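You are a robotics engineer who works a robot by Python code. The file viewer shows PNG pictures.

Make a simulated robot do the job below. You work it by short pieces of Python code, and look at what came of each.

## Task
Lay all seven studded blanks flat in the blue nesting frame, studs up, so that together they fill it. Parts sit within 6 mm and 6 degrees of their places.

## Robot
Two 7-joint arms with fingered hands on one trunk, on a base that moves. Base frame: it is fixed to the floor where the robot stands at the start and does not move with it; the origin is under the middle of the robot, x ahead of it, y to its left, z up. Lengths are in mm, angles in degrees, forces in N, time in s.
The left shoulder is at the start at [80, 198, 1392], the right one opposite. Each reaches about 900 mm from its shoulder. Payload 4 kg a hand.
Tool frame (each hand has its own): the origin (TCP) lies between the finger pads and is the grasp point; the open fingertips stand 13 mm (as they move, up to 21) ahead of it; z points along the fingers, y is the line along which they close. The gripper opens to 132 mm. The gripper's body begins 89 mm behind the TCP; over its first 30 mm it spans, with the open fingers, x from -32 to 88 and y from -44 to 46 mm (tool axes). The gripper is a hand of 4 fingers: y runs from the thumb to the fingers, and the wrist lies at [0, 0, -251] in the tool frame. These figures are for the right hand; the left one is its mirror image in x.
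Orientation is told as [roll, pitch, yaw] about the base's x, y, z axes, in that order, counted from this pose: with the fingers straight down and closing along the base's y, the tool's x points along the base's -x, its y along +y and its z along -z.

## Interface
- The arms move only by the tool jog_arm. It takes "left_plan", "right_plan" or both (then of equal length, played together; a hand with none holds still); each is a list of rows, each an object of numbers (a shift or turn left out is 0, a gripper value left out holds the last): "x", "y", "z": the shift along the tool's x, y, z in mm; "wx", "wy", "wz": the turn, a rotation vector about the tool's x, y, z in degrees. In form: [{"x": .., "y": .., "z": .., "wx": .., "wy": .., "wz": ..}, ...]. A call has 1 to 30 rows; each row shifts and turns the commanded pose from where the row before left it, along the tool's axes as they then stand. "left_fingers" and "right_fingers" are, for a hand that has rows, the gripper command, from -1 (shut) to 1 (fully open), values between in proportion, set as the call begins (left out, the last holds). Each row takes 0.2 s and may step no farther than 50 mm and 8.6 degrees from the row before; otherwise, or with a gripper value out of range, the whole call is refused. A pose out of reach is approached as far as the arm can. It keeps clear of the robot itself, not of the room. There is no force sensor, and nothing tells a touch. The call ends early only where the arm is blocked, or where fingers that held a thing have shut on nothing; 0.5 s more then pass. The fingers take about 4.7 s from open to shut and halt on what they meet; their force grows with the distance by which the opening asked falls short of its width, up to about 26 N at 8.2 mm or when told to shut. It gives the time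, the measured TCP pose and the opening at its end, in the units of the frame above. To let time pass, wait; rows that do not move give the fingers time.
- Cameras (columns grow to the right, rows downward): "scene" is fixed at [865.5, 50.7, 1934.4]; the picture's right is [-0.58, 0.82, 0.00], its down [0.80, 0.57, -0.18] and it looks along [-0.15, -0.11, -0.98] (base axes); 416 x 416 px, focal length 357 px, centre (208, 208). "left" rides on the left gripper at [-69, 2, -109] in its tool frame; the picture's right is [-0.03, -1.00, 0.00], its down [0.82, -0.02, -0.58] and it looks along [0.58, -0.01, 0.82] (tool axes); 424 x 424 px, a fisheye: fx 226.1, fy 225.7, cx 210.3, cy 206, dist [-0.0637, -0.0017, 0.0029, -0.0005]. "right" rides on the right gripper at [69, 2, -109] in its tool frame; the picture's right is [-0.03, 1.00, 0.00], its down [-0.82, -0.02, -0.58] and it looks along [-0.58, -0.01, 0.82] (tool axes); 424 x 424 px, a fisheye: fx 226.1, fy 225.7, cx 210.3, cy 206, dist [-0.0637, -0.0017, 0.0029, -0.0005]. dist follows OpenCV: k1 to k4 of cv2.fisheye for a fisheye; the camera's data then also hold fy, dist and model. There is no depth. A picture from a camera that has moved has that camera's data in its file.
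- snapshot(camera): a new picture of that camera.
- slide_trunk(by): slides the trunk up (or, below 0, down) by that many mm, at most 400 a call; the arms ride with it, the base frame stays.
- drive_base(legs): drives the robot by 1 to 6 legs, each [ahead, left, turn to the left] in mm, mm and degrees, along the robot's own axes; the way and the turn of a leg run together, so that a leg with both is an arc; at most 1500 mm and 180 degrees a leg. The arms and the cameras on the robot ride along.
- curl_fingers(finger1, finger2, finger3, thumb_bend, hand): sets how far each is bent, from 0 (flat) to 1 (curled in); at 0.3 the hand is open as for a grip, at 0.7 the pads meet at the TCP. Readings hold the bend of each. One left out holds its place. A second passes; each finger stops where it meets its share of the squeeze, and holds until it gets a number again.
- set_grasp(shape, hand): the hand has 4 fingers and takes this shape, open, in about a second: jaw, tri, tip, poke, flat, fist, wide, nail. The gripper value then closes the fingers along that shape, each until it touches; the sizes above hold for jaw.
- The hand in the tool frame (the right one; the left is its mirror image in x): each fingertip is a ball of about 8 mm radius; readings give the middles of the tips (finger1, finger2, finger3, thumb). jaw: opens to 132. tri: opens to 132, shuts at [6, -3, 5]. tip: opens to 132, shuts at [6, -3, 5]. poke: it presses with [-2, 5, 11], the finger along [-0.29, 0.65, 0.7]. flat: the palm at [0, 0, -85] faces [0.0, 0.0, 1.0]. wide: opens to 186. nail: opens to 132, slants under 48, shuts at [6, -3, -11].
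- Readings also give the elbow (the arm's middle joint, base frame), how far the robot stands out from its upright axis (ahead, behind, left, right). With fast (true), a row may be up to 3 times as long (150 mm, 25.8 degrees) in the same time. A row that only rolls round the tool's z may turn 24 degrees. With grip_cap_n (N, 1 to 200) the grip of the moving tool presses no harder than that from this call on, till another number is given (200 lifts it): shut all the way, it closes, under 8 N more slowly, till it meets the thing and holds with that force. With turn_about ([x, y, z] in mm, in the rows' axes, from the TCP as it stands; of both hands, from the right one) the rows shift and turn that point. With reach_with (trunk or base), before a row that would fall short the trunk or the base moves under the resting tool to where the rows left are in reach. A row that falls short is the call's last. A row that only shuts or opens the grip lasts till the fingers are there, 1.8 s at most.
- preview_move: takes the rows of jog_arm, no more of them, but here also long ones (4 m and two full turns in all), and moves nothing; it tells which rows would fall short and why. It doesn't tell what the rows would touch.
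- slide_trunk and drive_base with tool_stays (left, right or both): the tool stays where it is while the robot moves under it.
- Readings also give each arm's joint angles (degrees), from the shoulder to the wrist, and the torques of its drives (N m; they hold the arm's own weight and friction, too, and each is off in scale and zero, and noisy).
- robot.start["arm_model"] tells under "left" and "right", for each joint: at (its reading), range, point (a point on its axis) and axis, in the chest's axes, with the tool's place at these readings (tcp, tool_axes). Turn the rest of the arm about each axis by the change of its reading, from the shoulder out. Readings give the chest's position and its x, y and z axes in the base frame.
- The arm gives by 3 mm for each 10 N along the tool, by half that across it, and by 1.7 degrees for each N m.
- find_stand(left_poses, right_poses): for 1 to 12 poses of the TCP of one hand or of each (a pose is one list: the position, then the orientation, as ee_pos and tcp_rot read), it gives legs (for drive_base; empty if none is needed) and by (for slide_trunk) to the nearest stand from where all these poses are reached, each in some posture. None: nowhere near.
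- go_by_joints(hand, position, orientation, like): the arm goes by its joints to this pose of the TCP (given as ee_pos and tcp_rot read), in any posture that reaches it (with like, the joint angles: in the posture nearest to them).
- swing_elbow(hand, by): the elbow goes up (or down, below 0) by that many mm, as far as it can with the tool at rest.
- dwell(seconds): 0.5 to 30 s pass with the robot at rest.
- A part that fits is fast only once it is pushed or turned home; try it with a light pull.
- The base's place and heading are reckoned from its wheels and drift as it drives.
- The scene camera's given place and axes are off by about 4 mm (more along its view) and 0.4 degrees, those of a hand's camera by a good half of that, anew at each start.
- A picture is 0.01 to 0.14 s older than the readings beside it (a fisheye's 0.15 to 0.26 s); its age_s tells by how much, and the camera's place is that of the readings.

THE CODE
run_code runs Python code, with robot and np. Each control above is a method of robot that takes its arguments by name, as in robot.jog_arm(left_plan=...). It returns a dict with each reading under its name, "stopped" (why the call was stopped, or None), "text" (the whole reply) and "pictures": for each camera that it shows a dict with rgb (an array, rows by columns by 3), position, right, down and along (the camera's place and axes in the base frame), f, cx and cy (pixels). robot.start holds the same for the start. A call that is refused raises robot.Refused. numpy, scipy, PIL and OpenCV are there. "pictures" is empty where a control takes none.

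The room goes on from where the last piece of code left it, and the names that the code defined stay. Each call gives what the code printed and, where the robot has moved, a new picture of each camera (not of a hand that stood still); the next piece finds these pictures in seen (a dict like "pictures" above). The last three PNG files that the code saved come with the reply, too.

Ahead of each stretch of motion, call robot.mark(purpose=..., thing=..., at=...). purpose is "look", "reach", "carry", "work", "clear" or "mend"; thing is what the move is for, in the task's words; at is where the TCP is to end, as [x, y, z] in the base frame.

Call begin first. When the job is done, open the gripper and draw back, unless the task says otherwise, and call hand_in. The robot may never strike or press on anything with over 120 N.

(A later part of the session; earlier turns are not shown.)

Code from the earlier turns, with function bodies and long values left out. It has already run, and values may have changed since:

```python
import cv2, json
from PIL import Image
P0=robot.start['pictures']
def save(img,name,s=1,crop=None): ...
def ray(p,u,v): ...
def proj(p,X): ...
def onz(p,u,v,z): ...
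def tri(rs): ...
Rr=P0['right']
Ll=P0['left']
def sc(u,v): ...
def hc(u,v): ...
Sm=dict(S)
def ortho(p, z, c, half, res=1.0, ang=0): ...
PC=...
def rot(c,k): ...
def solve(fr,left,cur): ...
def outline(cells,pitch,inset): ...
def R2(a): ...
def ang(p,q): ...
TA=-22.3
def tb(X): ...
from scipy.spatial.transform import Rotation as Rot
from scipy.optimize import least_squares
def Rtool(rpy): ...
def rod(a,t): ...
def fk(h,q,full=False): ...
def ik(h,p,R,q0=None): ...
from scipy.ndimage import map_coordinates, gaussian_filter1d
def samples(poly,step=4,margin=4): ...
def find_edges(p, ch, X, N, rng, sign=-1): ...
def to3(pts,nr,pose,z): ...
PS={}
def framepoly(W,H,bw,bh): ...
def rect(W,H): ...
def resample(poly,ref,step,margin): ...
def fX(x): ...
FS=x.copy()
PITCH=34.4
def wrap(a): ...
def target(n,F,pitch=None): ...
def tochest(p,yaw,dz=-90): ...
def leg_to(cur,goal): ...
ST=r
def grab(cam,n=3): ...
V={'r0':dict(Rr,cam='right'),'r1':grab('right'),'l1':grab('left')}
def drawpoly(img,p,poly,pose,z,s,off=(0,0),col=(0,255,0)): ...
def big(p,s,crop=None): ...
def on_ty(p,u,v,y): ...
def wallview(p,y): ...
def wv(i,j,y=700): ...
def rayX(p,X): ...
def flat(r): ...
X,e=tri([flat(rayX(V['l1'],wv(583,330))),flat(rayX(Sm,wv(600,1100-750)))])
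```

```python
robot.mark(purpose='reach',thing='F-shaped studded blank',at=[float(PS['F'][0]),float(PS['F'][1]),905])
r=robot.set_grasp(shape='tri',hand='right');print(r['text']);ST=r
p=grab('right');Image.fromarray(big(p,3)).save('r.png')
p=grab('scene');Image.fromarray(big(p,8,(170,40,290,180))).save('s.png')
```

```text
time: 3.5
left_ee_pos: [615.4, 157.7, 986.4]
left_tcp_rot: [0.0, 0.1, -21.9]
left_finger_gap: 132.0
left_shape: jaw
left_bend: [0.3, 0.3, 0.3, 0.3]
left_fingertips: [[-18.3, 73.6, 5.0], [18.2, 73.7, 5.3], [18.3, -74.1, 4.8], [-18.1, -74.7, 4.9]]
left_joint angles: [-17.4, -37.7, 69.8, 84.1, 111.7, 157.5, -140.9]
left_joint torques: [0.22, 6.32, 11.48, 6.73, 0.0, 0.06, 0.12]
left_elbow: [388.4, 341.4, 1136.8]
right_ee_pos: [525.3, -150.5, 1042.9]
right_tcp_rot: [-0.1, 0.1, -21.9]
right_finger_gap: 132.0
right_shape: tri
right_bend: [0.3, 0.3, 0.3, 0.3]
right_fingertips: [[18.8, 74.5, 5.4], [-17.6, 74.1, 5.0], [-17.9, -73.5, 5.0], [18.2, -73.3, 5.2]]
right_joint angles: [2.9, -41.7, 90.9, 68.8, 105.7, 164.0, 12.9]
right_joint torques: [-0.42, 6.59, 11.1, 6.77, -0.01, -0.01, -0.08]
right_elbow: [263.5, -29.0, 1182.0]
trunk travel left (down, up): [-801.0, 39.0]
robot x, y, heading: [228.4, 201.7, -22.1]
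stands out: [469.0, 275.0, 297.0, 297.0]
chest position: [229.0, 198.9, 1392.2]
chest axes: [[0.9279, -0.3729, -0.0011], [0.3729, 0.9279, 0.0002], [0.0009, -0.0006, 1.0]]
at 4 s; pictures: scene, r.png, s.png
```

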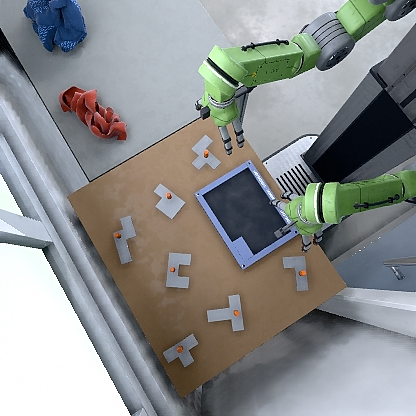

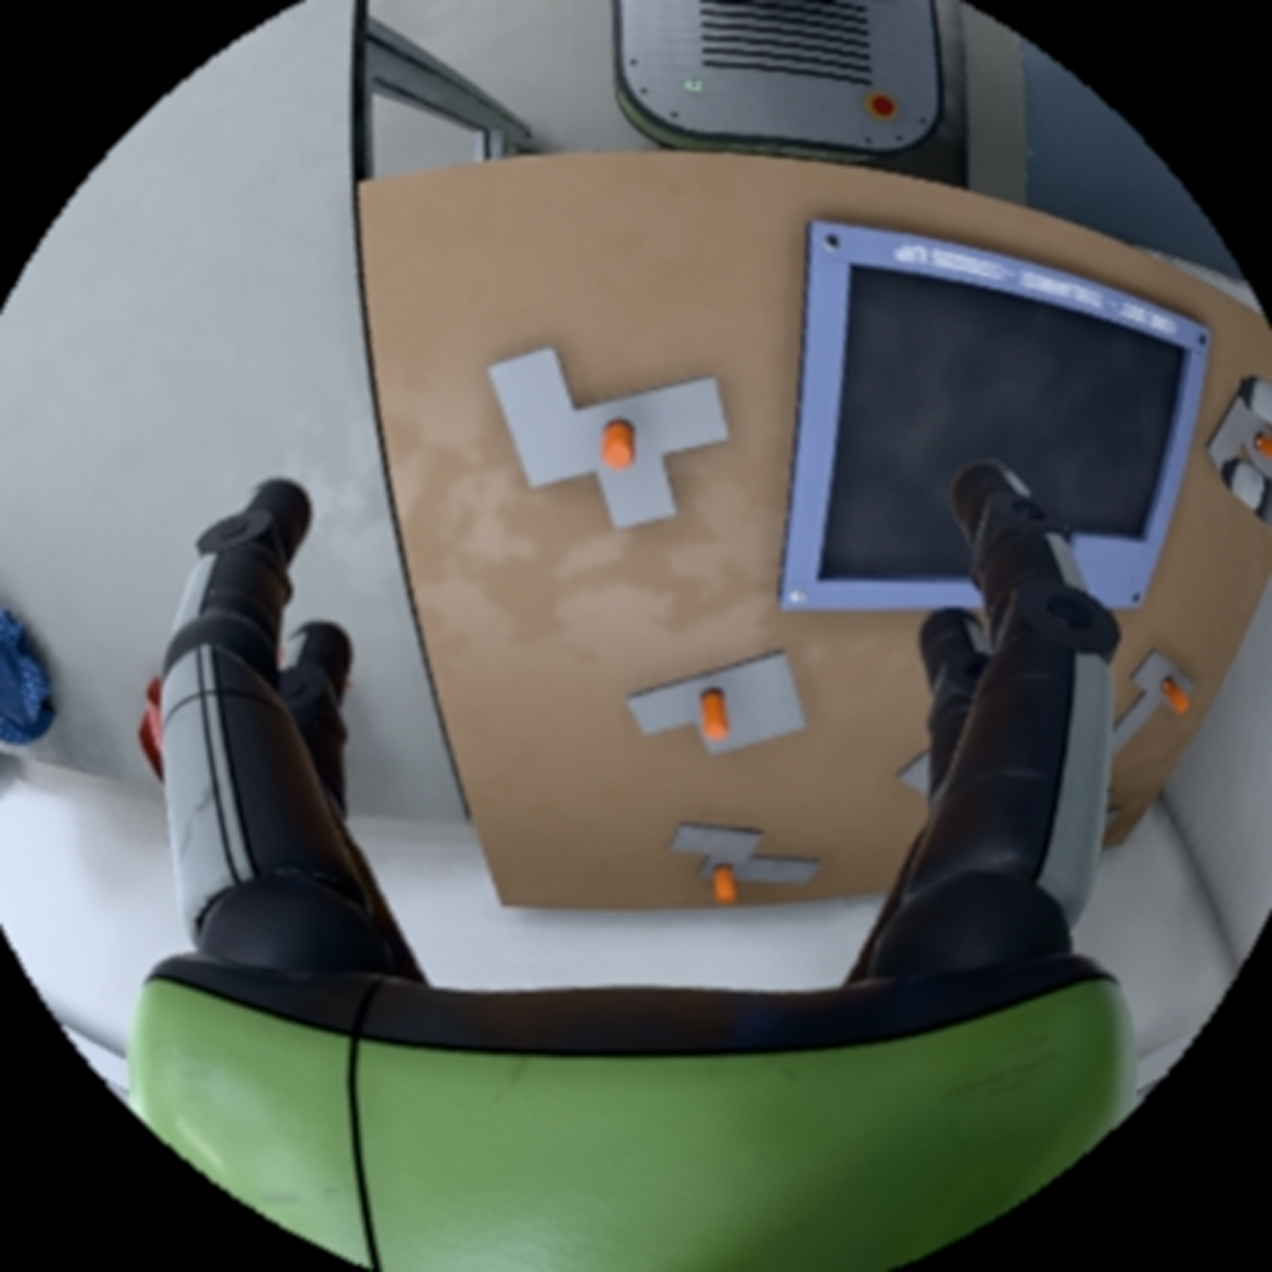

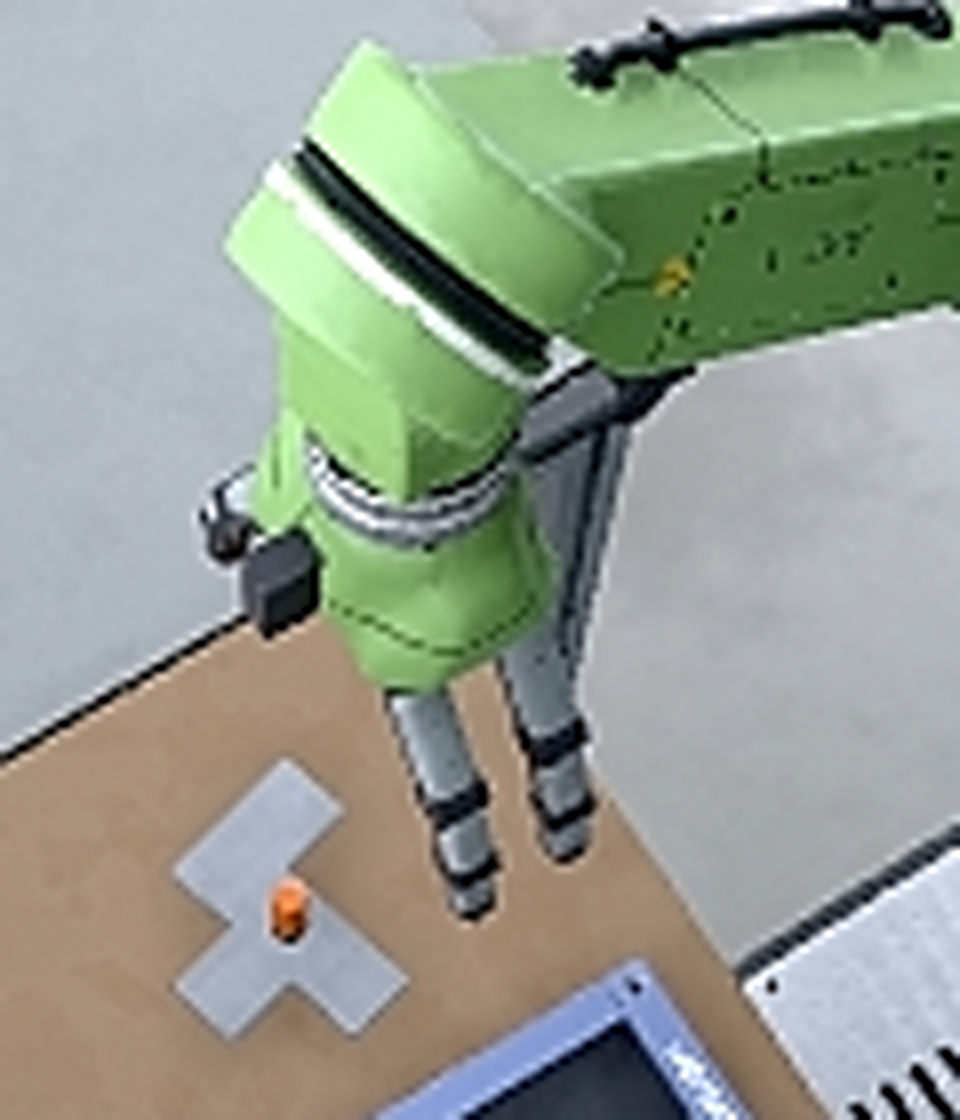

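```python
def tool(h,r=None):
    r=r or ST;return np.array(r[h+'_ee_pos'],float),Rtool(r[h+'_tcp_rot'])
V['r1']=grab('right');V['l1']=grab('left')
def camR(p): return np.stack([p['right'],p['down'],p['along']],1)
def orth(R): u,s,vt=np.linalg.svd(R);return u@vt
MNT={}
ims=[]
for h,k in(('right','r1'),('left','l1')):
    t,R=tool(h);p=V[k];MNT[h]=(R.T@(p['position']-t),orth(R.T@camR(p)));print(h,MNT[h][0],MNT[h][1].T.round(4).tolist())
    t0,R0_=tool(h,robot.start);print(R0_.T@(P0[h]['position']-t0),(R0_.T@camR(P0[h])).T.round(4).tolist())
    crop=(55,140,385,250);img=big(p,5,crop)
    for f in ST[h+'_fingertips']:
        X=t+R@np.array(f);d=X-p['position'];e1=np.cross(d,[0,0,1]);e1/=np.linalg.norm(e1);e2=np.cross(d,e1);e2/=np.linalg.norm(e2)
        a=np.linspace(0,6.28,40)[:,None];uv=(proj(p,X+8*(np.cos(a)*e1+np.sin(a)*e2))-crop[:2]+.5)*5-.5
        cv2.polylines(img,[np.round(uv*16).astype(np.int32)],True,(0,255,0),1,cv2.LINE_AA,4)
    ims.append((255*(img/255.)**.6).astype(np.uint8))
Image.fromarray(np.vstack(ims)).save('f.png')
```

```text
right [  68.84   -0.2  -109.58] [[-0.0255, 0.9997, -0.0035], [-0.8154, -0.0228, -0.5784], [-0.5783, -0.0119, 0.8157]]
[  68.69    1.   -108.68] [[-0.0237, 0.9997, 0.0003], [-0.8161, -0.0192, -0.5777], [-0.5775, -0.0138, 0.8162]]
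left [ -67.64    2.05 -108.02] [[-0.025, -0.9997, -0.0002], [0.8162, -0.0203, -0.5775], [0.5773, -0.0146, 0.8164]]
[ -69.89    4.02 -108.8 ] [[-0.0269, -0.9997, 0.0003], [0.8147, -0.0221, -0.5796], [0.5794, -0.0155, 0.8149]]
at 4 s; pictures: f.png
```

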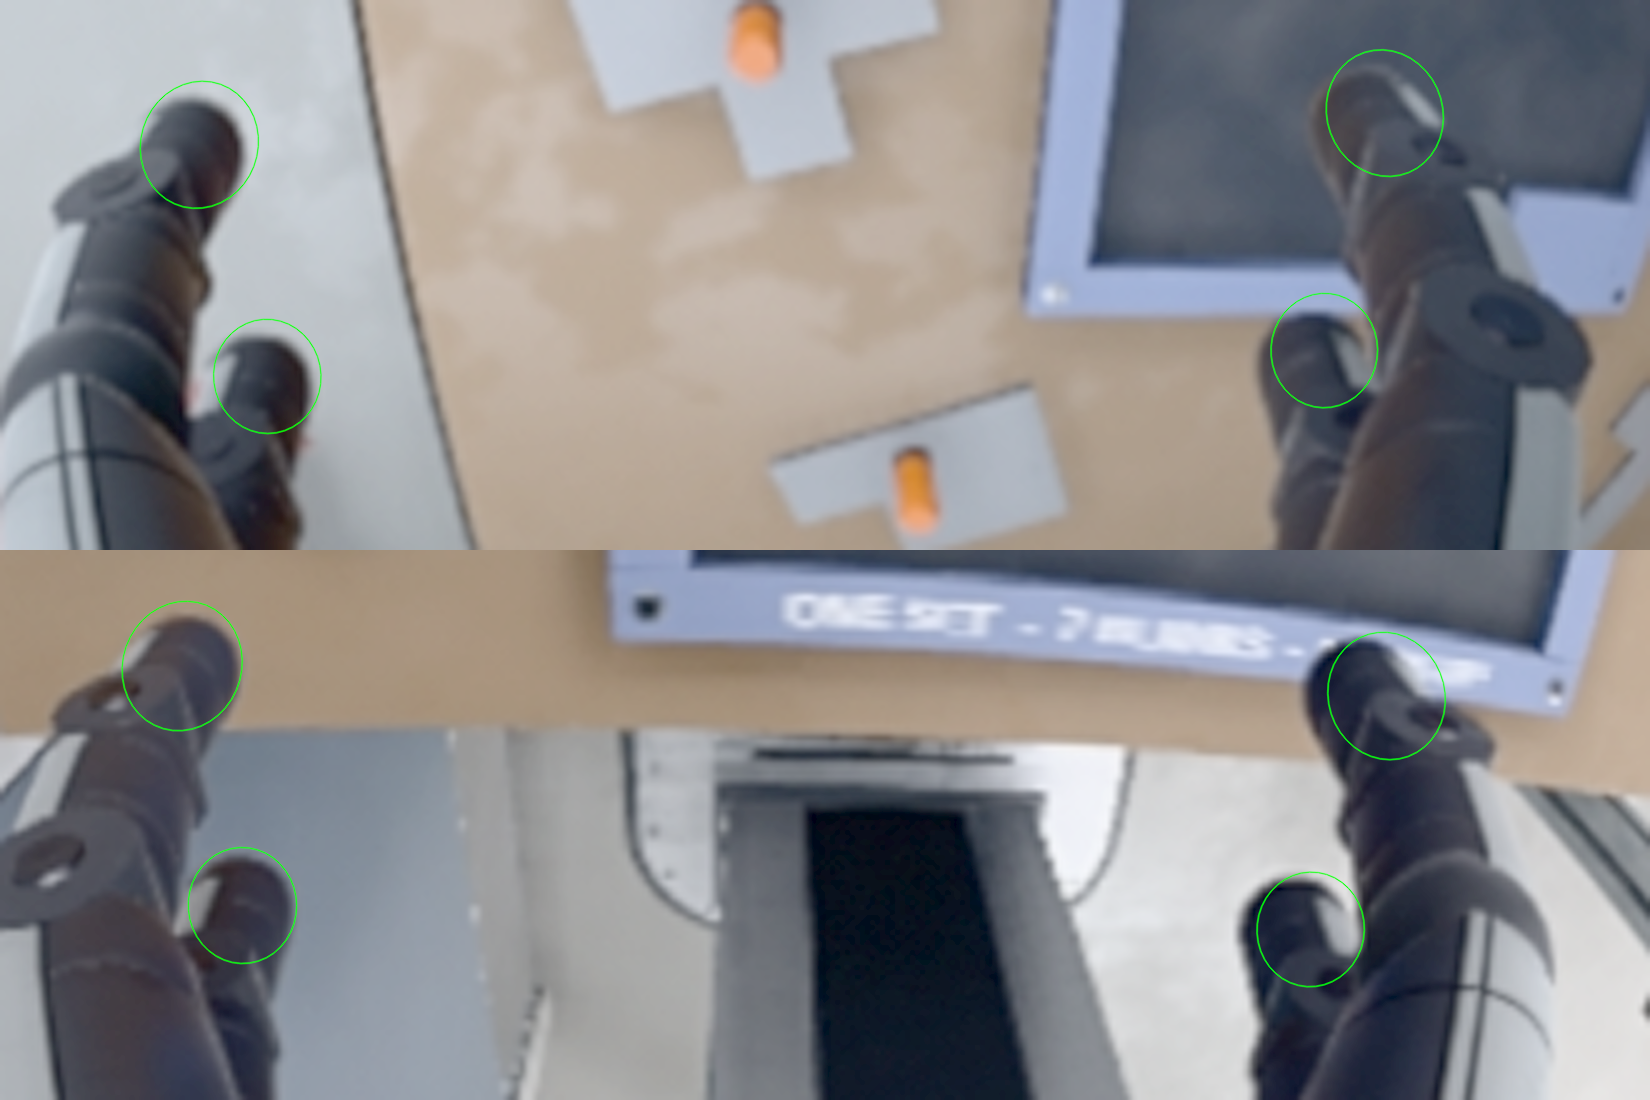

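```python
from scipy.spatial.transform import Slerp
INS=.7;ZT=839.
def isgrey(c): 
    m=c.mean(1);return (m>75)&((c[:,2]-c[:,0])/m>-.06)&((c[:,2]-c[:,0])/m<.30)
def istable(c): return (c[:,0]-c[:,2])/c.mean(1)>.12
def isorange(c): return (c[:,0]-c[:,2])/c.mean(1)>.8
def fit_table_piece(p,n,x0,z=None,rngs=(5,3,2)):
    z=z or ZT;x=np.array(x0,float);u,nr,ids=samples(outline(PC[n],PITCH,INS),3,4);ch=p['rgb'][...,2].astype(float)
    for rg in rngs:
        X,N=to3(u,nr,x,z);q,nn,g,ci,co=find_edges(p,ch,X,N,rg);ok=(g>7)&isgrey(ci)&~isorange(co)
        r=least_squares(lambda x:np.sum((proj(p,to3(u,nr,x,z)[0])-q)*nn,1)[ok],x,loss='cauchy',f_scale=.5);x=r.x
    return x,int(ok.sum()),float(np.median(np.abs(r.fun)))
PW={}
for k,n in(('r1','F'),('r1','P'),('r1','N'),('l1','L')):
    x,m,e=fit_table_piece(V[k],n,PS[n]+[1,3,0]);PW[n]=x;print(n,x,x-PS[n],m,e)
CMD={h:tool(h) for h in('left','right')}
PIN={'right':np.array([18.3,0,5]),'left':np.array([-18.2,0,5])}
def tcp_for(h,xy,z,yaw):
    R=Rtool([0,0,yaw]);o=R@PIN[h];return np.array([xy[0]-o[0],xy[1]-o[1],z]),R
def rows_of(start,poses):
    t,R=start;rows=[]
    for t2,R2_ in poses:
        d=R.T@(t2-t);w=np.degrees(Rot.from_matrix(R.T@R2_).as_rotvec())
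        rows.append(dict(zip(('x','y','z','wx','wy','wz'),map(float,np.r_[d,w]))));t,R=t2,R2_
    return rows
def ease(s): return s*s*(3-2*s)
def line(a,b,n,e=True):
    w=Rot.from_matrix(b[1]@a[1].T).as_rotvec();out=[]
    for i in range(1,n+1):
        s=ease(i/n) if e else i/n;out.append((a[0]+(b[0]-a[0])*s,Rot.from_rotvec(w*s).as_matrix()@a[1]))
    return out
def gv(gap): return float(np.clip(gap/66-1,-1,1))
def show(r,hs=('left','right')):
    print('t',r['time'],'stopped',r['stopped'],'chest z',r['chest position'][2])
    for h in hs: print(h,r[h+'_ee_pos'],r[h+'_tcp_rot'],'cmd',CMD[h][0],'gap',r[h+'_finger_gap'],'bend',r[h+'_bend'],'\n  tips',r[h+'_fingertips'],'\n  q',r[h+'_joint angles'],'tau',r[h+'_joint torques'])
def play(paths,**kw):
    global ST
    args={h+'_plan':rows_of(CMD[h],ps) for h,ps in paths.items()}
    r=robot.jog_arm(**args,**kw);ST=r
    for h,ps in paths.items(): CMD[h]=ps[-1] if not r['stopped'] else tool(h)
    show(r,list(paths))
    if r['stopped']: print(r['text'])
    return r
gR=tcp_for('right',PW['F'],910,PW['F'][2]+90);gL=tcp_for('left',PW['L'],910,PW['L'][2]+135)
robot.mark(purpose='reach',thing='F-shaped and L-shaped studded blanks',at=gR[0].tolist())
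z0=ST['chest position'][2]
ST=robot.slide_trunk(by=-60)
for h in CMD: CMD[h]=((CMD[h][0]+[0,0,-60]+tool(h)[0])/2,Rtool([0,0,-22]))
show(ST)
def view(h,name):
    p=grab(h);p['tool']=tool(h);p['tips']=np.array(ST[h+'_fingertips']);p['cmd']=CMD[h];V[name]=p;return p
view('right','r2');view('left','l2')
r=play({'right':line(CMD['right'],gR,12),'left':line(CMD['left'],gL,12)},right_fingers=gv(36),left_fingers=gv(36))
```

```text
F [ 560.38 -173.96  -98.21] [-0.77  0.46 -0.09] 113 0.07880265494220433
P [ 738.97 -189.84  -92.37] [ 0.15 -0.16 -0.16] 92 0.06428171661846156
N [ 928.86 -243.36 -125.95] [ 0.94 -0.58 -0.26] 105 0.08585814138674178
L [ 694.02  277.52 -141.59] [-4.26  2.52 -0.29] 92 0.045727119961944174
t 4.8 stopped None chest z 1334.4
left [615.6, 158.2, 927.3] [0.0, 0.1, -21.9] cmd [615.5  157.95 926.85] gap 132.0 bend [0.3, 0.3, 0.3, 0.3] 
  tips [[-18.3, 73.6, 5.0], [18.2, 73.7, 5.3], [18.3, -74.1, 4.8], [-18.1, -74.7, 4.9]] 
  q [-17.4, -36.7, 68.0, 85.1, 111.2, 158.0, -141.4] tau [0.14, 7.51, 11.16, 6.28, 0.08, -0.01, 0.14]
right [525.5, -150.1, 983.7] [-0.1, 0.1, -21.9] cmd [ 525.4 -150.3  983.3] gap 132.0 bend [0.3, 0.3, 0.3, 0.3] 
  tips [[18.8, 74.5, 5.4], [-17.6, 74.1, 5.0], [-17.9, -73.5, 5.0], [18.2, -73.3, 5.2]] 
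  q [2.8, -41.0, 89.3, 69.7, 105.3, 164.4, 12.5] tau [-0.39, 7.48, 10.98, 6.75, 0.04, -0.09, -0.04]
t 8.3 stopped None chest z 1334.9
right [578.6, -176.3, 911.0] [-0.1, 0.1, -8.2] cmd [ 578.49 -176.58  910.  ] gap 34.4 bend [0.59, 0.59, 0.59, 0.6] 
  tips [[18.1, 25.6, 5.5], [-18.4, 26.0, 4.9], [-18.2, -25.8, 4.7], [17.9, -26.0, 5.5]] 
  q [3.0, -18.6, 62.2, 68.9, 120.0, 147.5, 13.4] tau [0.07, 9.73, 11.13, 6.89, -0.05, 0.06, -0.13]
left [676.0, 279.9, 909.4] [0.1, 0.0, -6.6] cmd [675.94 279.6  910.  ] gap 36.3 bend [0.59, 0.59, 0.59, 0.59] 
  tips [[-17.6, 25.7, 4.9], [18.7, 26.4, 5.0], [18.4, -25.5, 5.1], [-17.5, -25.5, 6.3]] 
  q [8.2, -37.7, 67.4, 83.7, 118.7, 149.3, -144.2] tau [0.38, 6.19, 11.27, 6.74, -0.01, 0.07, 0.11]
at 8 s; pictures: scene, right, left
```

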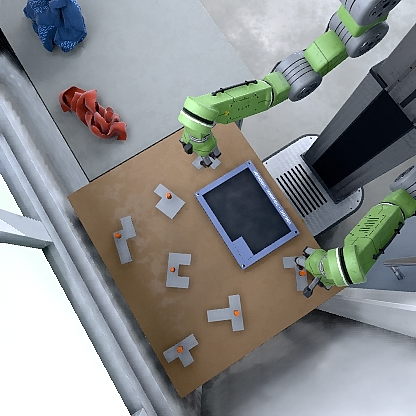

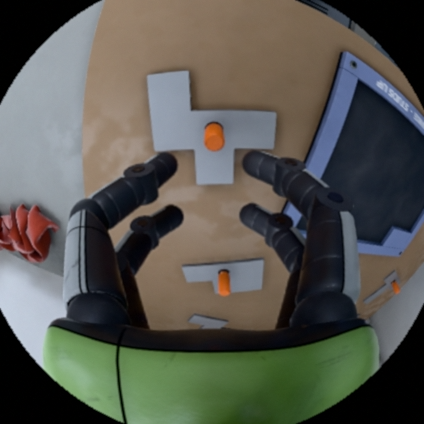

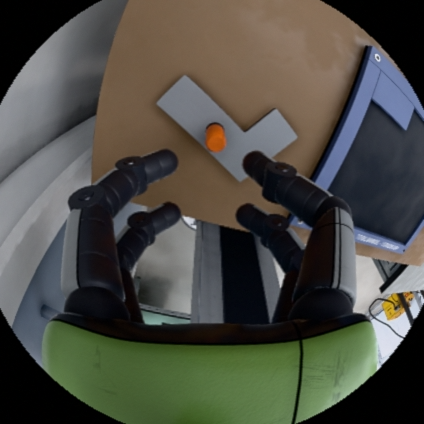

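```python
view('right','r3');view('left','l3')
ims=[]
for h,k in(('right','r3'),('left','l3')):
    p=V[k];crop=(125,60,305,240);img=big(p,5,crop);ims.append((255*(img/255.)**.7).astype(np.uint8))
Image.fromarray(np.hstack(ims)).save('f.png')
Image.fromarray(np.hstack([big(V[k],20,(195,115,235,160)) for k in('r3','l3')])).save('g.png')
for h in('right','left'):
    ks=[k for k in V if k[0]==h[0] and 'tool' in V[k]]
    for k in ks:
        t,R=V[k]['tool'];print(k,R.T@(V[k]['position']-t),(R.T@camR(V[k])).T.round(4).tolist())
```

```text
r2 [  68.77    1.77 -108.28] [[-0.0266, 0.9996, -0.0031], [-0.8164, -0.0236, -0.5771], [-0.5769, -0.0127, 0.8167]]
r3 [  68.28    1.21 -107.58] [[-0.0246, 0.9997, 0.0006], [-0.8156, -0.0196, -0.5784], [-0.5781, -0.0146, 0.8158]]
l2 [ -69.07    1.98 -107.22] [[-0.0244, -0.9997, -0.0004], [0.8155, -0.0197, -0.5782], [0.5781, -0.0146, 0.8158]]
l3 [ -70.11    2.36 -108.1 ] [[-0.0253, -0.9997, -0.0023], [0.8163, -0.0192, -0.5774], [0.5772, -0.0165, 0.8165]]
at 8 s; pictures: f.png, g.png
```

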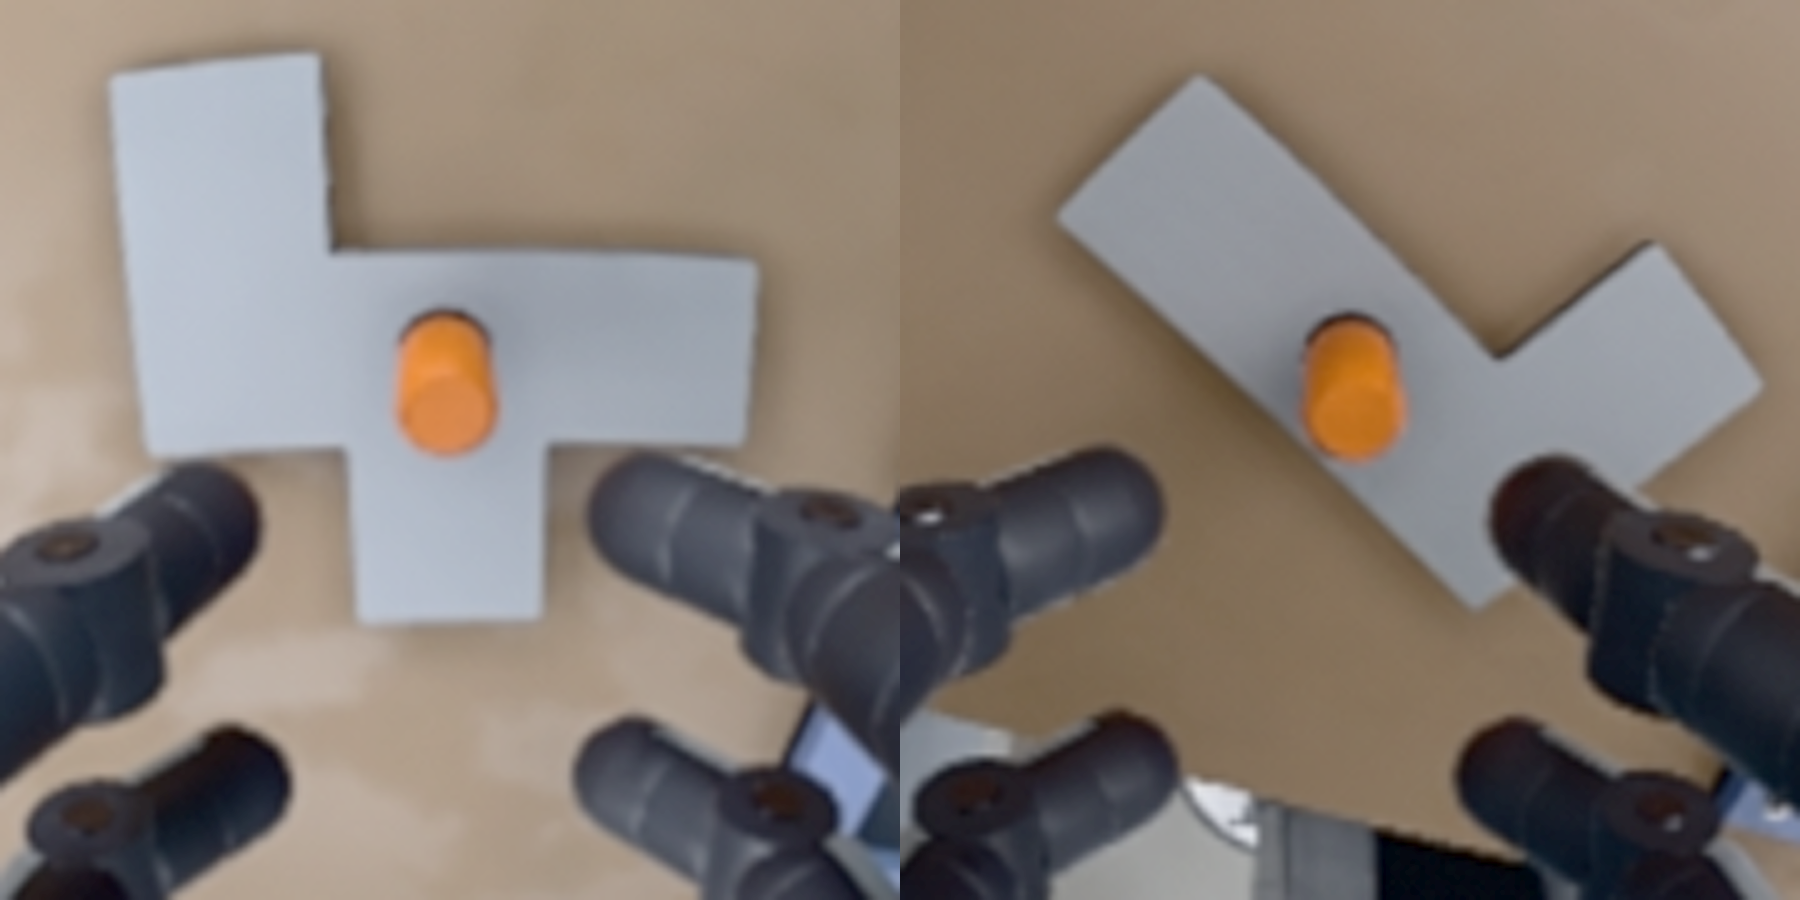

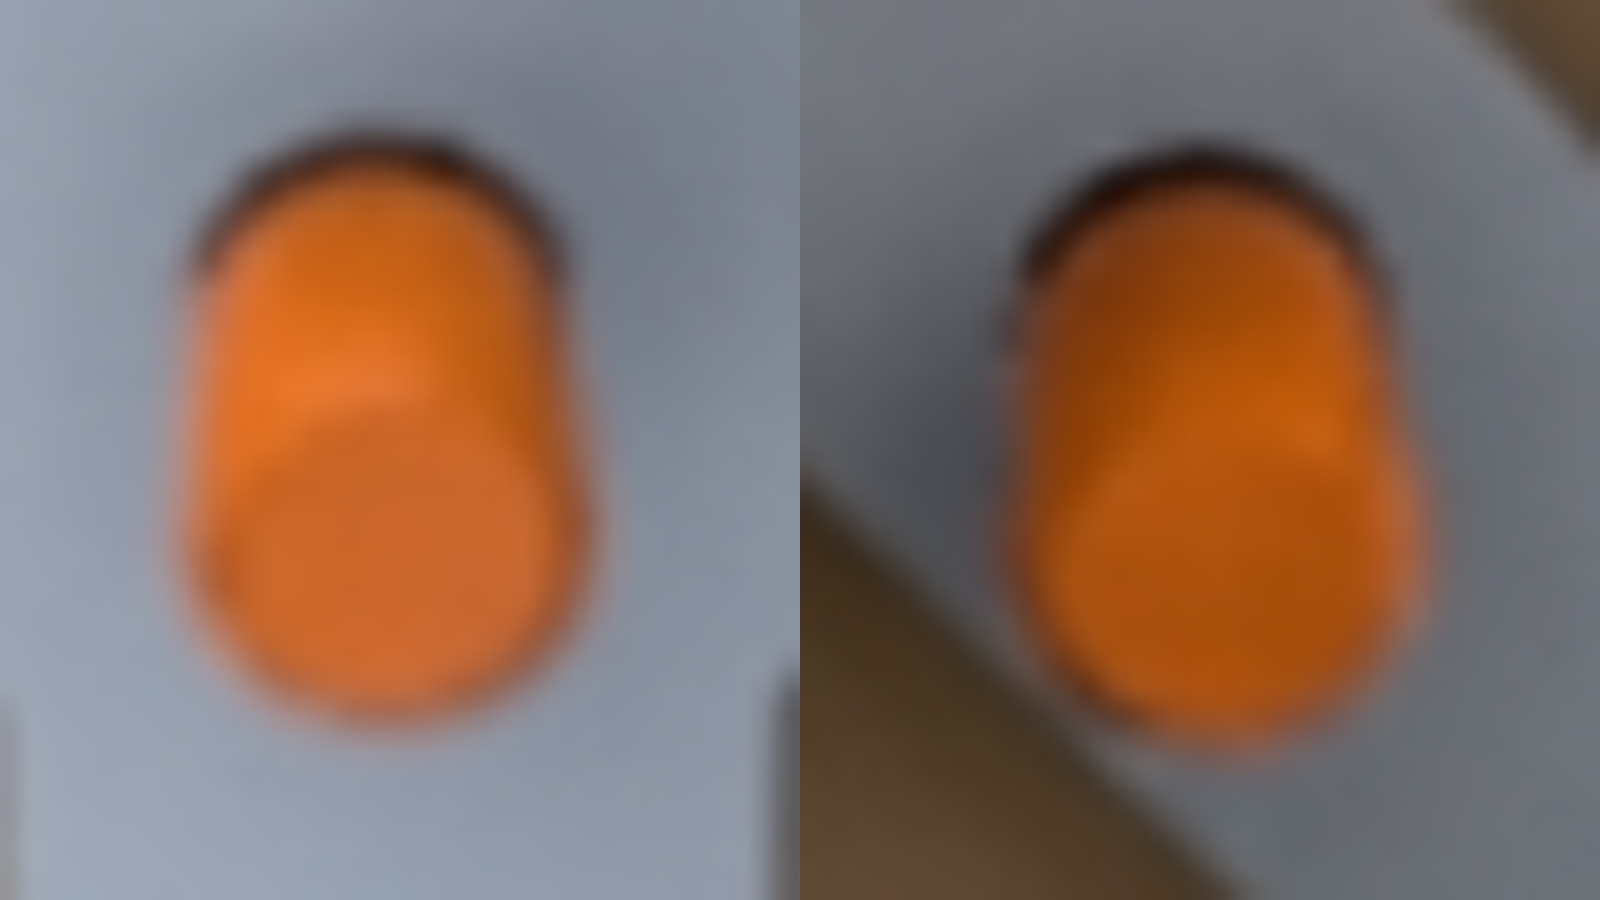

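```python
Rn=orth(np.array([[-0.0253,0.9997,-0.0005],[-0.8158,-0.0205,-0.578],[-0.5778,-0.0145,0.816]]).T)
NOM={'right':(np.array([69.,1.9,-108.6]),Rn),'left':(np.array([-69.,1.9,-108.6]),np.diag([-1,1,1.])@Rn@np.diag([-1,1,1.]))}
MNT={h:NOM[h] for h in NOM}
V['r1']['tool']=(np.array([525.3,-150.5,1042.9]),Rtool([-.1,.1,-21.9]));V['l1']['tool']=(np.array([615.4,157.7,986.4]),Rtool([0,.1,-21.9]))
V['r0']['tool']=tool('right',robot.start)
for k,h in(('r0','right'),('r1','right'),('l1','left')):V[k]['tips']=np.array(robot.start[h+'_fingertips'])
def withpose(p,t,R):
    q=dict(p);q['position']=t;q['right'],q['down'],q['along']=R.T;return q
def rv(w): return Rot.from_rotvec(np.radians(w)).as_matrix()
def lg(R): return np.degrees(Rot.from_matrix(R).as_rotvec())
def toolread(p):
    # mean of the two noisy readings of the tool pose
    h=p['cam'];t,R=p['tool'];R2_=orth(camR(p))@NOM[h][1].T;Rm=orth(R+R2_)
    return (t+p['position']-Rm@NOM[h][0])/2,Rm
def camfrom(p,T):
    m=MNT[p['cam']];return withpose(p,T[0]+T[1]@m[0],T[1]@m[1])
def handmask(p):
    m=np.zeros(p['rgb'].shape[:2],np.uint8)
    if p.get('cam') in(None,'scene'):return m
    h=p['cam'];pc=camfrom(p,(np.zeros(3),np.eye(3)))
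    cv2.rectangle(m,(36,312),(388,424),1,-1)
    for f in p['tips']:
        uv=proj(pc,f);near=f[0]*(1 if h=='right' else -1)>0;lf=(f[1]<0)==(h=='right')
        a=np.clip((abs(f[1])-8)/66,0,1)
        mid=np.array([(95-20*a) if lf else (325+25*a),208.]) if near else np.array([(125-25*a) if lf else (295+25*a),255.])
        base=(97,320) if lf else(328,318);I=lambda v:tuple(int(round(x)) for x in v)
        cv2.line(m,I(uv),I(mid),1,36);cv2.line(m,I(uv+(mid-uv)*.4),I(mid),1,50);cv2.line(m,I(mid),base,1,58);cv2.line(m,I((mid+base)/2),base,1,76)
    return m
def unmasked(p,q):
    m=p.setdefault('mask',None)
    if m is None: m=p['mask']=handmask(p)
    i=np.clip(np.round(q).astype(int),0,m.shape[0]-1);return m[i[:,1],i[:,0]]==0
def isblue(c): return (c[:,2]-c[:,0])/c.mean(1)>.3
REFI=framepoly(242,172,69,34.4);REFO=rect(279,209);REFT=rect(692,581)
SI=samples(REFI,4,5);SO=samples(REFO,5,6);STB=samples(REFT,15,20)
def tpar(ref,S_):
    u,nr,ids=S_;a=ref[ids];b=ref[(ids+1)%len(ref)];return ids,(np.linalg.norm(u-a,axis=1)/np.linalg.norm(b-a,axis=1))[:,None],nr
TI,TO,TT=tpar(REFI,SI),tpar(REFO,SO),tpar(REFT,STB)
def onpoly(poly,T): ids,t,nr=T;return poly[ids]+(poly[(ids+1)%len(poly)]-poly[ids])*t
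SP={n:samples(outline(PC[n],34.4,0),3,4.5) for n in PC}
def piecepts(n,pitch,ins): u,nr,ids=SP[n];return u/34.4*pitch-nr*ins,nr
def model(G,o):
    if o=='fi': return to3(onpoly(framepoly(*G['fd'][:4]),TI),-TI[2],G['frame'],G['zf'][0])
    if o=='fo': return to3(onpoly(rect(*G['fd'][4:6]),TO),TO[2],G['frame'],G['zf'][0])
    return to3(*piecepts(o,*G['pi']),G[o],G['zt'][0])
def tip_arcs(p,pc,rad):
    out=[];lum=np.asarray(p['rgb'],float)[...,0]
    for f in p['tips']:
        d=f-pc['position'];d/=np.linalg.norm(d)
        a=np.clip((abs(f[1])-8)/66,0,1);ax=np.array([0,-np.sign(f[1])*(.75-.6*a),.7]);e1=ax-d*(ax@d);e1/=np.linalg.norm(e1);e2=np.cross(d,e1)
        th=np.radians(np.linspace(-75,75,16))[:,None];D=np.cos(th)*e1+np.sin(th)*e2
        uv=proj(pc,f+rad*D);n=proj(pc,f+(rad+.3)*D)-uv;n/=np.linalg.norm(n,axis=1)[:,None]
        s=np.arange(-7,7.01,.125);Q=uv[:,None]+n[:,None]*s[None,:,None]
        g=gaussian_filter1d(map_coordinates(lum,[Q[...,1],Q[...,0]],order=1),5,axis=1,order=1)*8;g[:,abs(s)>4.5]=0
        j=g.argmax(1);ok=(g.max(1)>12)&(abs(s[j])<4.4)
        out.append((f,D[ok],(uv+n*s[j][:,None])[ok],n[ok]))
    return out
G={'frame':FS[:3]+[-2,2,0],'fd':FS[3:9].copy(),'zf':np.array([843.]),'zt':np.array([839.]),'pi':np.array([34.4,.7]),'bias':np.array([0.,0.]),'rad':np.array([7.3]),'mright':np.zeros(6),'mleft':np.zeros(6),'dleft':np.zeros(6)}
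for n in PC:G[n]=PW.get(n,PS[n]+[-2,1,0]).copy()
Sm['cam']='scene';V['s0']=Sm
for k in V: V[k]['objs']=['fi','fo']+list(PC)
def mount(G,h): d=G['m'+h];return NOM[h][0]+d[:3],rv(d[3:])@NOM[h][1]
def vcam(G,k):
    p=V[k];d=G['v'+k]
    if p['cam']=='scene': return withpose(p,p['position']+d[:3],rv(d[3:])@orth(camR(p)))
    if 'tr' not in p:p['tr']=toolread(p)
    t,R=p['tr'];t=t+d[:3];R=rv(d[3:])@R;m=mount(G,p['cam']);return withpose(p,t+R@m[0],R@m[1])
def measure(G,k,rg):
    p=V[k];pc=vcam(G,k);ch=np.asarray(p['rgb'],float)[...,2];out=[]
    for o in p['objs']:
        X,N=model(G,o)
        if p['cam']!='scene' and np.linalg.norm(X.mean(0)-pc['position'])>520:continue
        q,nn,g,ci,co=find_edges(pc,ch,X,N,rg if p['cam']!='scene' else min(rg,2))
        ok=(g>8)&unmasked(p,q)&(isblue(ci) if o[0]=='f' else isgrey(ci)&~isorange(co))
        if ok.sum()>8:out.append((o,ok,q[ok],nn[ok]))
    return out
def bundle(keys,free,rgs=(5,3,1.5),loose=('r0',),tips=()):
    for k in keys:G.setdefault('v'+k,np.zeros(6))
    names=list(free)+['v'+k for k in keys];sz=np.cumsum([0]+[len(G[n]) for n in names])
    def un(x):
        g=dict(G);g.update({n:x[sz[i]:sz[i+1]] for i,n in enumerate(names)});return g
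    for rg in rgs:
        M={k:measure(G,k,rg) for k in keys}
        TP={k:tip_arcs(V[k],withpose(V[k],*mount(G,V[k]['cam'])),G['rad'][0]) for k in tips}
        def res(x,det=False):
            g=un(x);out=[];cache={};D={}
            for k in keys:
                pc=vcam(g,k);sc_=V[k]['cam']=='scene'
                for o,ok,q,nn in M[k]:
                    if o not in cache:cache[o]=model(g,o)[0]
                    e=np.sum((proj(pc,cache[o][ok])-q)*nn,1)+g['bias'][int(sc_)];D[k,o]=e
                    out.append(np.sign(e)*np.sqrt(np.log1p((e/.25)**2))*.5)
                d=g['v'+k]-(g['dleft'] if V[k]['cam']=='left' else 0)
                out.append(d/([6,6,8,.5,.5,.5] if sc_ else [8,8,.7,.07,.07,1] if k in loose else [.5]*3+[.06]*3))
            for k in tips:
                pc=withpose(V[k],*mount(g,V[k]['cam']))
                for i,(f,Dd,q,nn) in enumerate(TP[k]):
                    e=np.sum((proj(pc,f+g['rad'][0]*Dd)-q)*nn,1);D[k,'tip%d'%i]=e;out.append(np.sign(e)*np.sqrt(np.log1p((e/1.)**2))*.45)
            for h in('right','left'):out.append(g['m'+h]/([2.]*3+[.25]*3))
            out.append(g['dleft']/([1.5]*3+[.15]*3));out.append(g['bias']/.3)
            return D if det else np.concatenate(out)
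        r=least_squares(res,np.concatenate([G[n] for n in names]),x_scale='jac',max_nfev=25);G.update(un(r.x))
    sd=np.sqrt(np.diag(np.linalg.pinv(r.jac.T@r.jac)))
    for i,n in enumerate(names):print(n,G[n],'+-',sd[sz[i]:sz[i+1]])
    print({k:(len(e),round(float(np.median(abs(e))),2)) for k,e in res(r.x,True).items() if len(e)})
import time;t0=time.time()
bundle(['s0','r0','r1','r2','r3','l1','l2','l3'],['frame','fd','zf','zt','pi','bias','rad','mright','mleft','dleft']+list(PC),rgs=(5,4,2,1.5),tips=('r3','l3'));print(time.time()-t0)
```

```text
code15:7: RuntimeWarning: invalid value encountered in divide
  def isorange(c): return (c[:,0]-c[:,2])/c.mean(1)>.8
code15:5: RuntimeWarning: invalid value encountered in divide
  m=c.mean(1);return (m>75)&((c[:,2]-c[:,0])/m>-.06)&((c[:,2]-c[:,0])/m<.30)
frame [ 640.06   37.44 -112.61] +- [0.72 0.59 0.13]
fd [239.15 169.98  67.73  33.93 275.78 207.02] +- [0.59 0.43 0.23 0.18 0.67 0.51]
zf [851.64] +- [1.12]
zt [843.93] +- [1.13]
pi [33.96  0.67] +- [0.09 0.06]
bias [ 0.05 -0.01] +- [0.04 0.03]
rad [7.74] +- [0.18]
mright [ 1.1  -0.3  -0.09 -0.05 -0.13 -0.06] +- [0.58 0.31 1.   0.05 0.06 0.13]
mleft [-0.57 -0.57 -1.24  0.04  0.04 -0.05] +- [0.62 0.43 1.01 0.13 0.13 0.15]
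dleft [ 0.37 -1.17  0.63 -0.06  0.01 -0.  ] +- [1.04 0.91 1.09 0.13 0.13 0.13]
P [ 734.31 -187.03  -92.32] +- [0.85 0.58 0.19]
F [ 558.61 -171.4   -98.16] +- [0.62 0.43 0.14]
L [ 695.33  273.29 -141.6 ] +- [1.06 1.06 0.15]
T5 [ 901.29  178.93 -137.78] +- [1.26 1.16 0.34]
T4 [1075.02  104.28  -23.32] +- [1.58 1.36 0.38]
U [908.24 -45.34  30.83] +- [1.15 0.93 0.41]
N [ 921.61 -239.63 -125.76] +- [1.25 1.   0.31]
vs0 [-1.5   1.37 -6.14 -0.06  0.19 -0.12] +- [3.5  3.34 2.48 0.17 0.18 0.13]
vr0 [-0.06  0.19  0.42  0.01 -0.03  0.14] +- [0.6  0.62 0.48 0.06 0.06 0.06]
vr1 [ 0.28  0.84 -0.2   0.03  0.02 -0.03] +- [0.32 0.32 0.34 0.05 0.05 0.04]
vr2 [ 0.1  -0.21  0.37 -0.02 -0.02 -0.01] +- [0.31 0.31 0.31 0.05 0.05 0.04]
vr3 [-0.41 -0.51 -0.42 -0.02  0.01  0.05] +- [0.32 0.32 0.34 0.05 0.05 0.04]
vl1 [ 0.95 -1.31  0.82 -0.08 -0.   -0.02] +- [1.   0.85 1.09 0.13 0.13 0.13]
vl2 [ 0.2  -1.34  0.74 -0.04 -0.    0.04] +- [0.98 0.83 1.1  0.13 0.13 0.14]
vl3 [ 0.01 -0.99  0.39 -0.06  0.04 -0.03] +- [1.16 1.07 1.11 0.13 0.14 0.14]
{('s0', 'fi'): (161, 0.06), ('s0', 'fo'): (162, 0.08), ('s0', 'P'): (93, 0.06), ('s0', 'F'): (106, 0.05), ('s0', 'L'): (90, 0.13), ('s0', 'T5'): (112, 0.1), ('s0', 'T4'): (93, 0.07), ('s0', 'U'): (112, 0.11), ('s0', 'N'): (105, 0.07), ('r0', 'fi'): (55, 0.09), ('r0', 'fo'): (76, 0.76), ('r0', 'P'): (93, 0.07), ('r0', 'F'): (108, 0.14), ('r1', 'fi'): (145, 0.06), ('r1', 'fo'): (148, 0.07), ('r1', 'P'): (92, 0.06), ('r1', 'F'): (112, 0.09), ('r2', 'fi'): (123, 0.08), ('r2', 'fo'): (136, 0.07), ('r2', 'P'): (85, 0.07), ('r2', 'F'): (112, 0.07), ('r3', 'fi'): (96, 0.13), ('r3', 'fo'): (73, 0.06), ('r3', 'P'): (91, 0.09), ('r3', 'F'): (99, 0.09), ('l1', 'fi'): (183, 0.14), ('l1', 'fo'): (119, 0.09), ('l1', 'F'): (62, 0.07), ('l1', 'L'): (91, 0.06), ('l2', 'fi'): (113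, 0.14), ('l2', 'fo'): (91, 0.09), ('l2', 'F'): (10, 0.1), ('l2', 'L'): (83, 0.05), ('l3', 'fi'): (83, 0.28), ('l3', 'fo'): (49, 0.1), ('l3', 'L'): (81, 0.06), ('r3', 'tip0'): (16, 0.49), ('r3', 'tip1'): (16, 0.25), ('r3', 'tip2'): (16, 0.24), ('r3', 'tip3'): (16, 0.13), ('l3', 'tip0'): (16, 0.43), ('l3', 'tip1'): (16, 0.25), ('l3', 'tip2'): (16, 0.37), ('l3', 'tip3'): (16, 0.64)}
13.698592185974121
at 8 s; pictures: none, as the robot has not moved
```

```python
import warnings;warnings.filterwarnings('ignore')
def overlay(k,s,crop,extra=None,gam=.7):
    pc=vcam(G,k);img=big(pc,s,crop);img=(255*(img/255.)**gam).astype(np.uint8)
    for o in V[k]['objs']:
        X,N=model(G,o)
        for u in (proj(pc,X)-crop[:2]+.5)*s-.5: cv2.circle(img,tuple(np.round(u*16).astype(int)),20,(0,255,0),-1,cv2.LINE_AA,4)
    if extra is not None:
        for u in (proj(pc,extra)-crop[:2]+.5)*s-.5: cv2.circle(img,tuple(np.round(u*16).astype(int)),16,(255,0,0),-1,cv2.LINE_AA,4)
    return img
ex=np.r_[model(G,'fi')[0],model(G,'fo')[0]];ex[:,2]=838
Image.fromarray(overlay('r3',7,(270,40,424,265),ex)).save('a.png')
Image.fromarray(overlay('l3',7,(270,40,424,265),ex)).save('b.png')
Image.fromarray(overlay('l1',6,(165,0,424,185),ex)).save('c.png')
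```

```text
at 8 s; pictures: a.png, b.png, c.png
```

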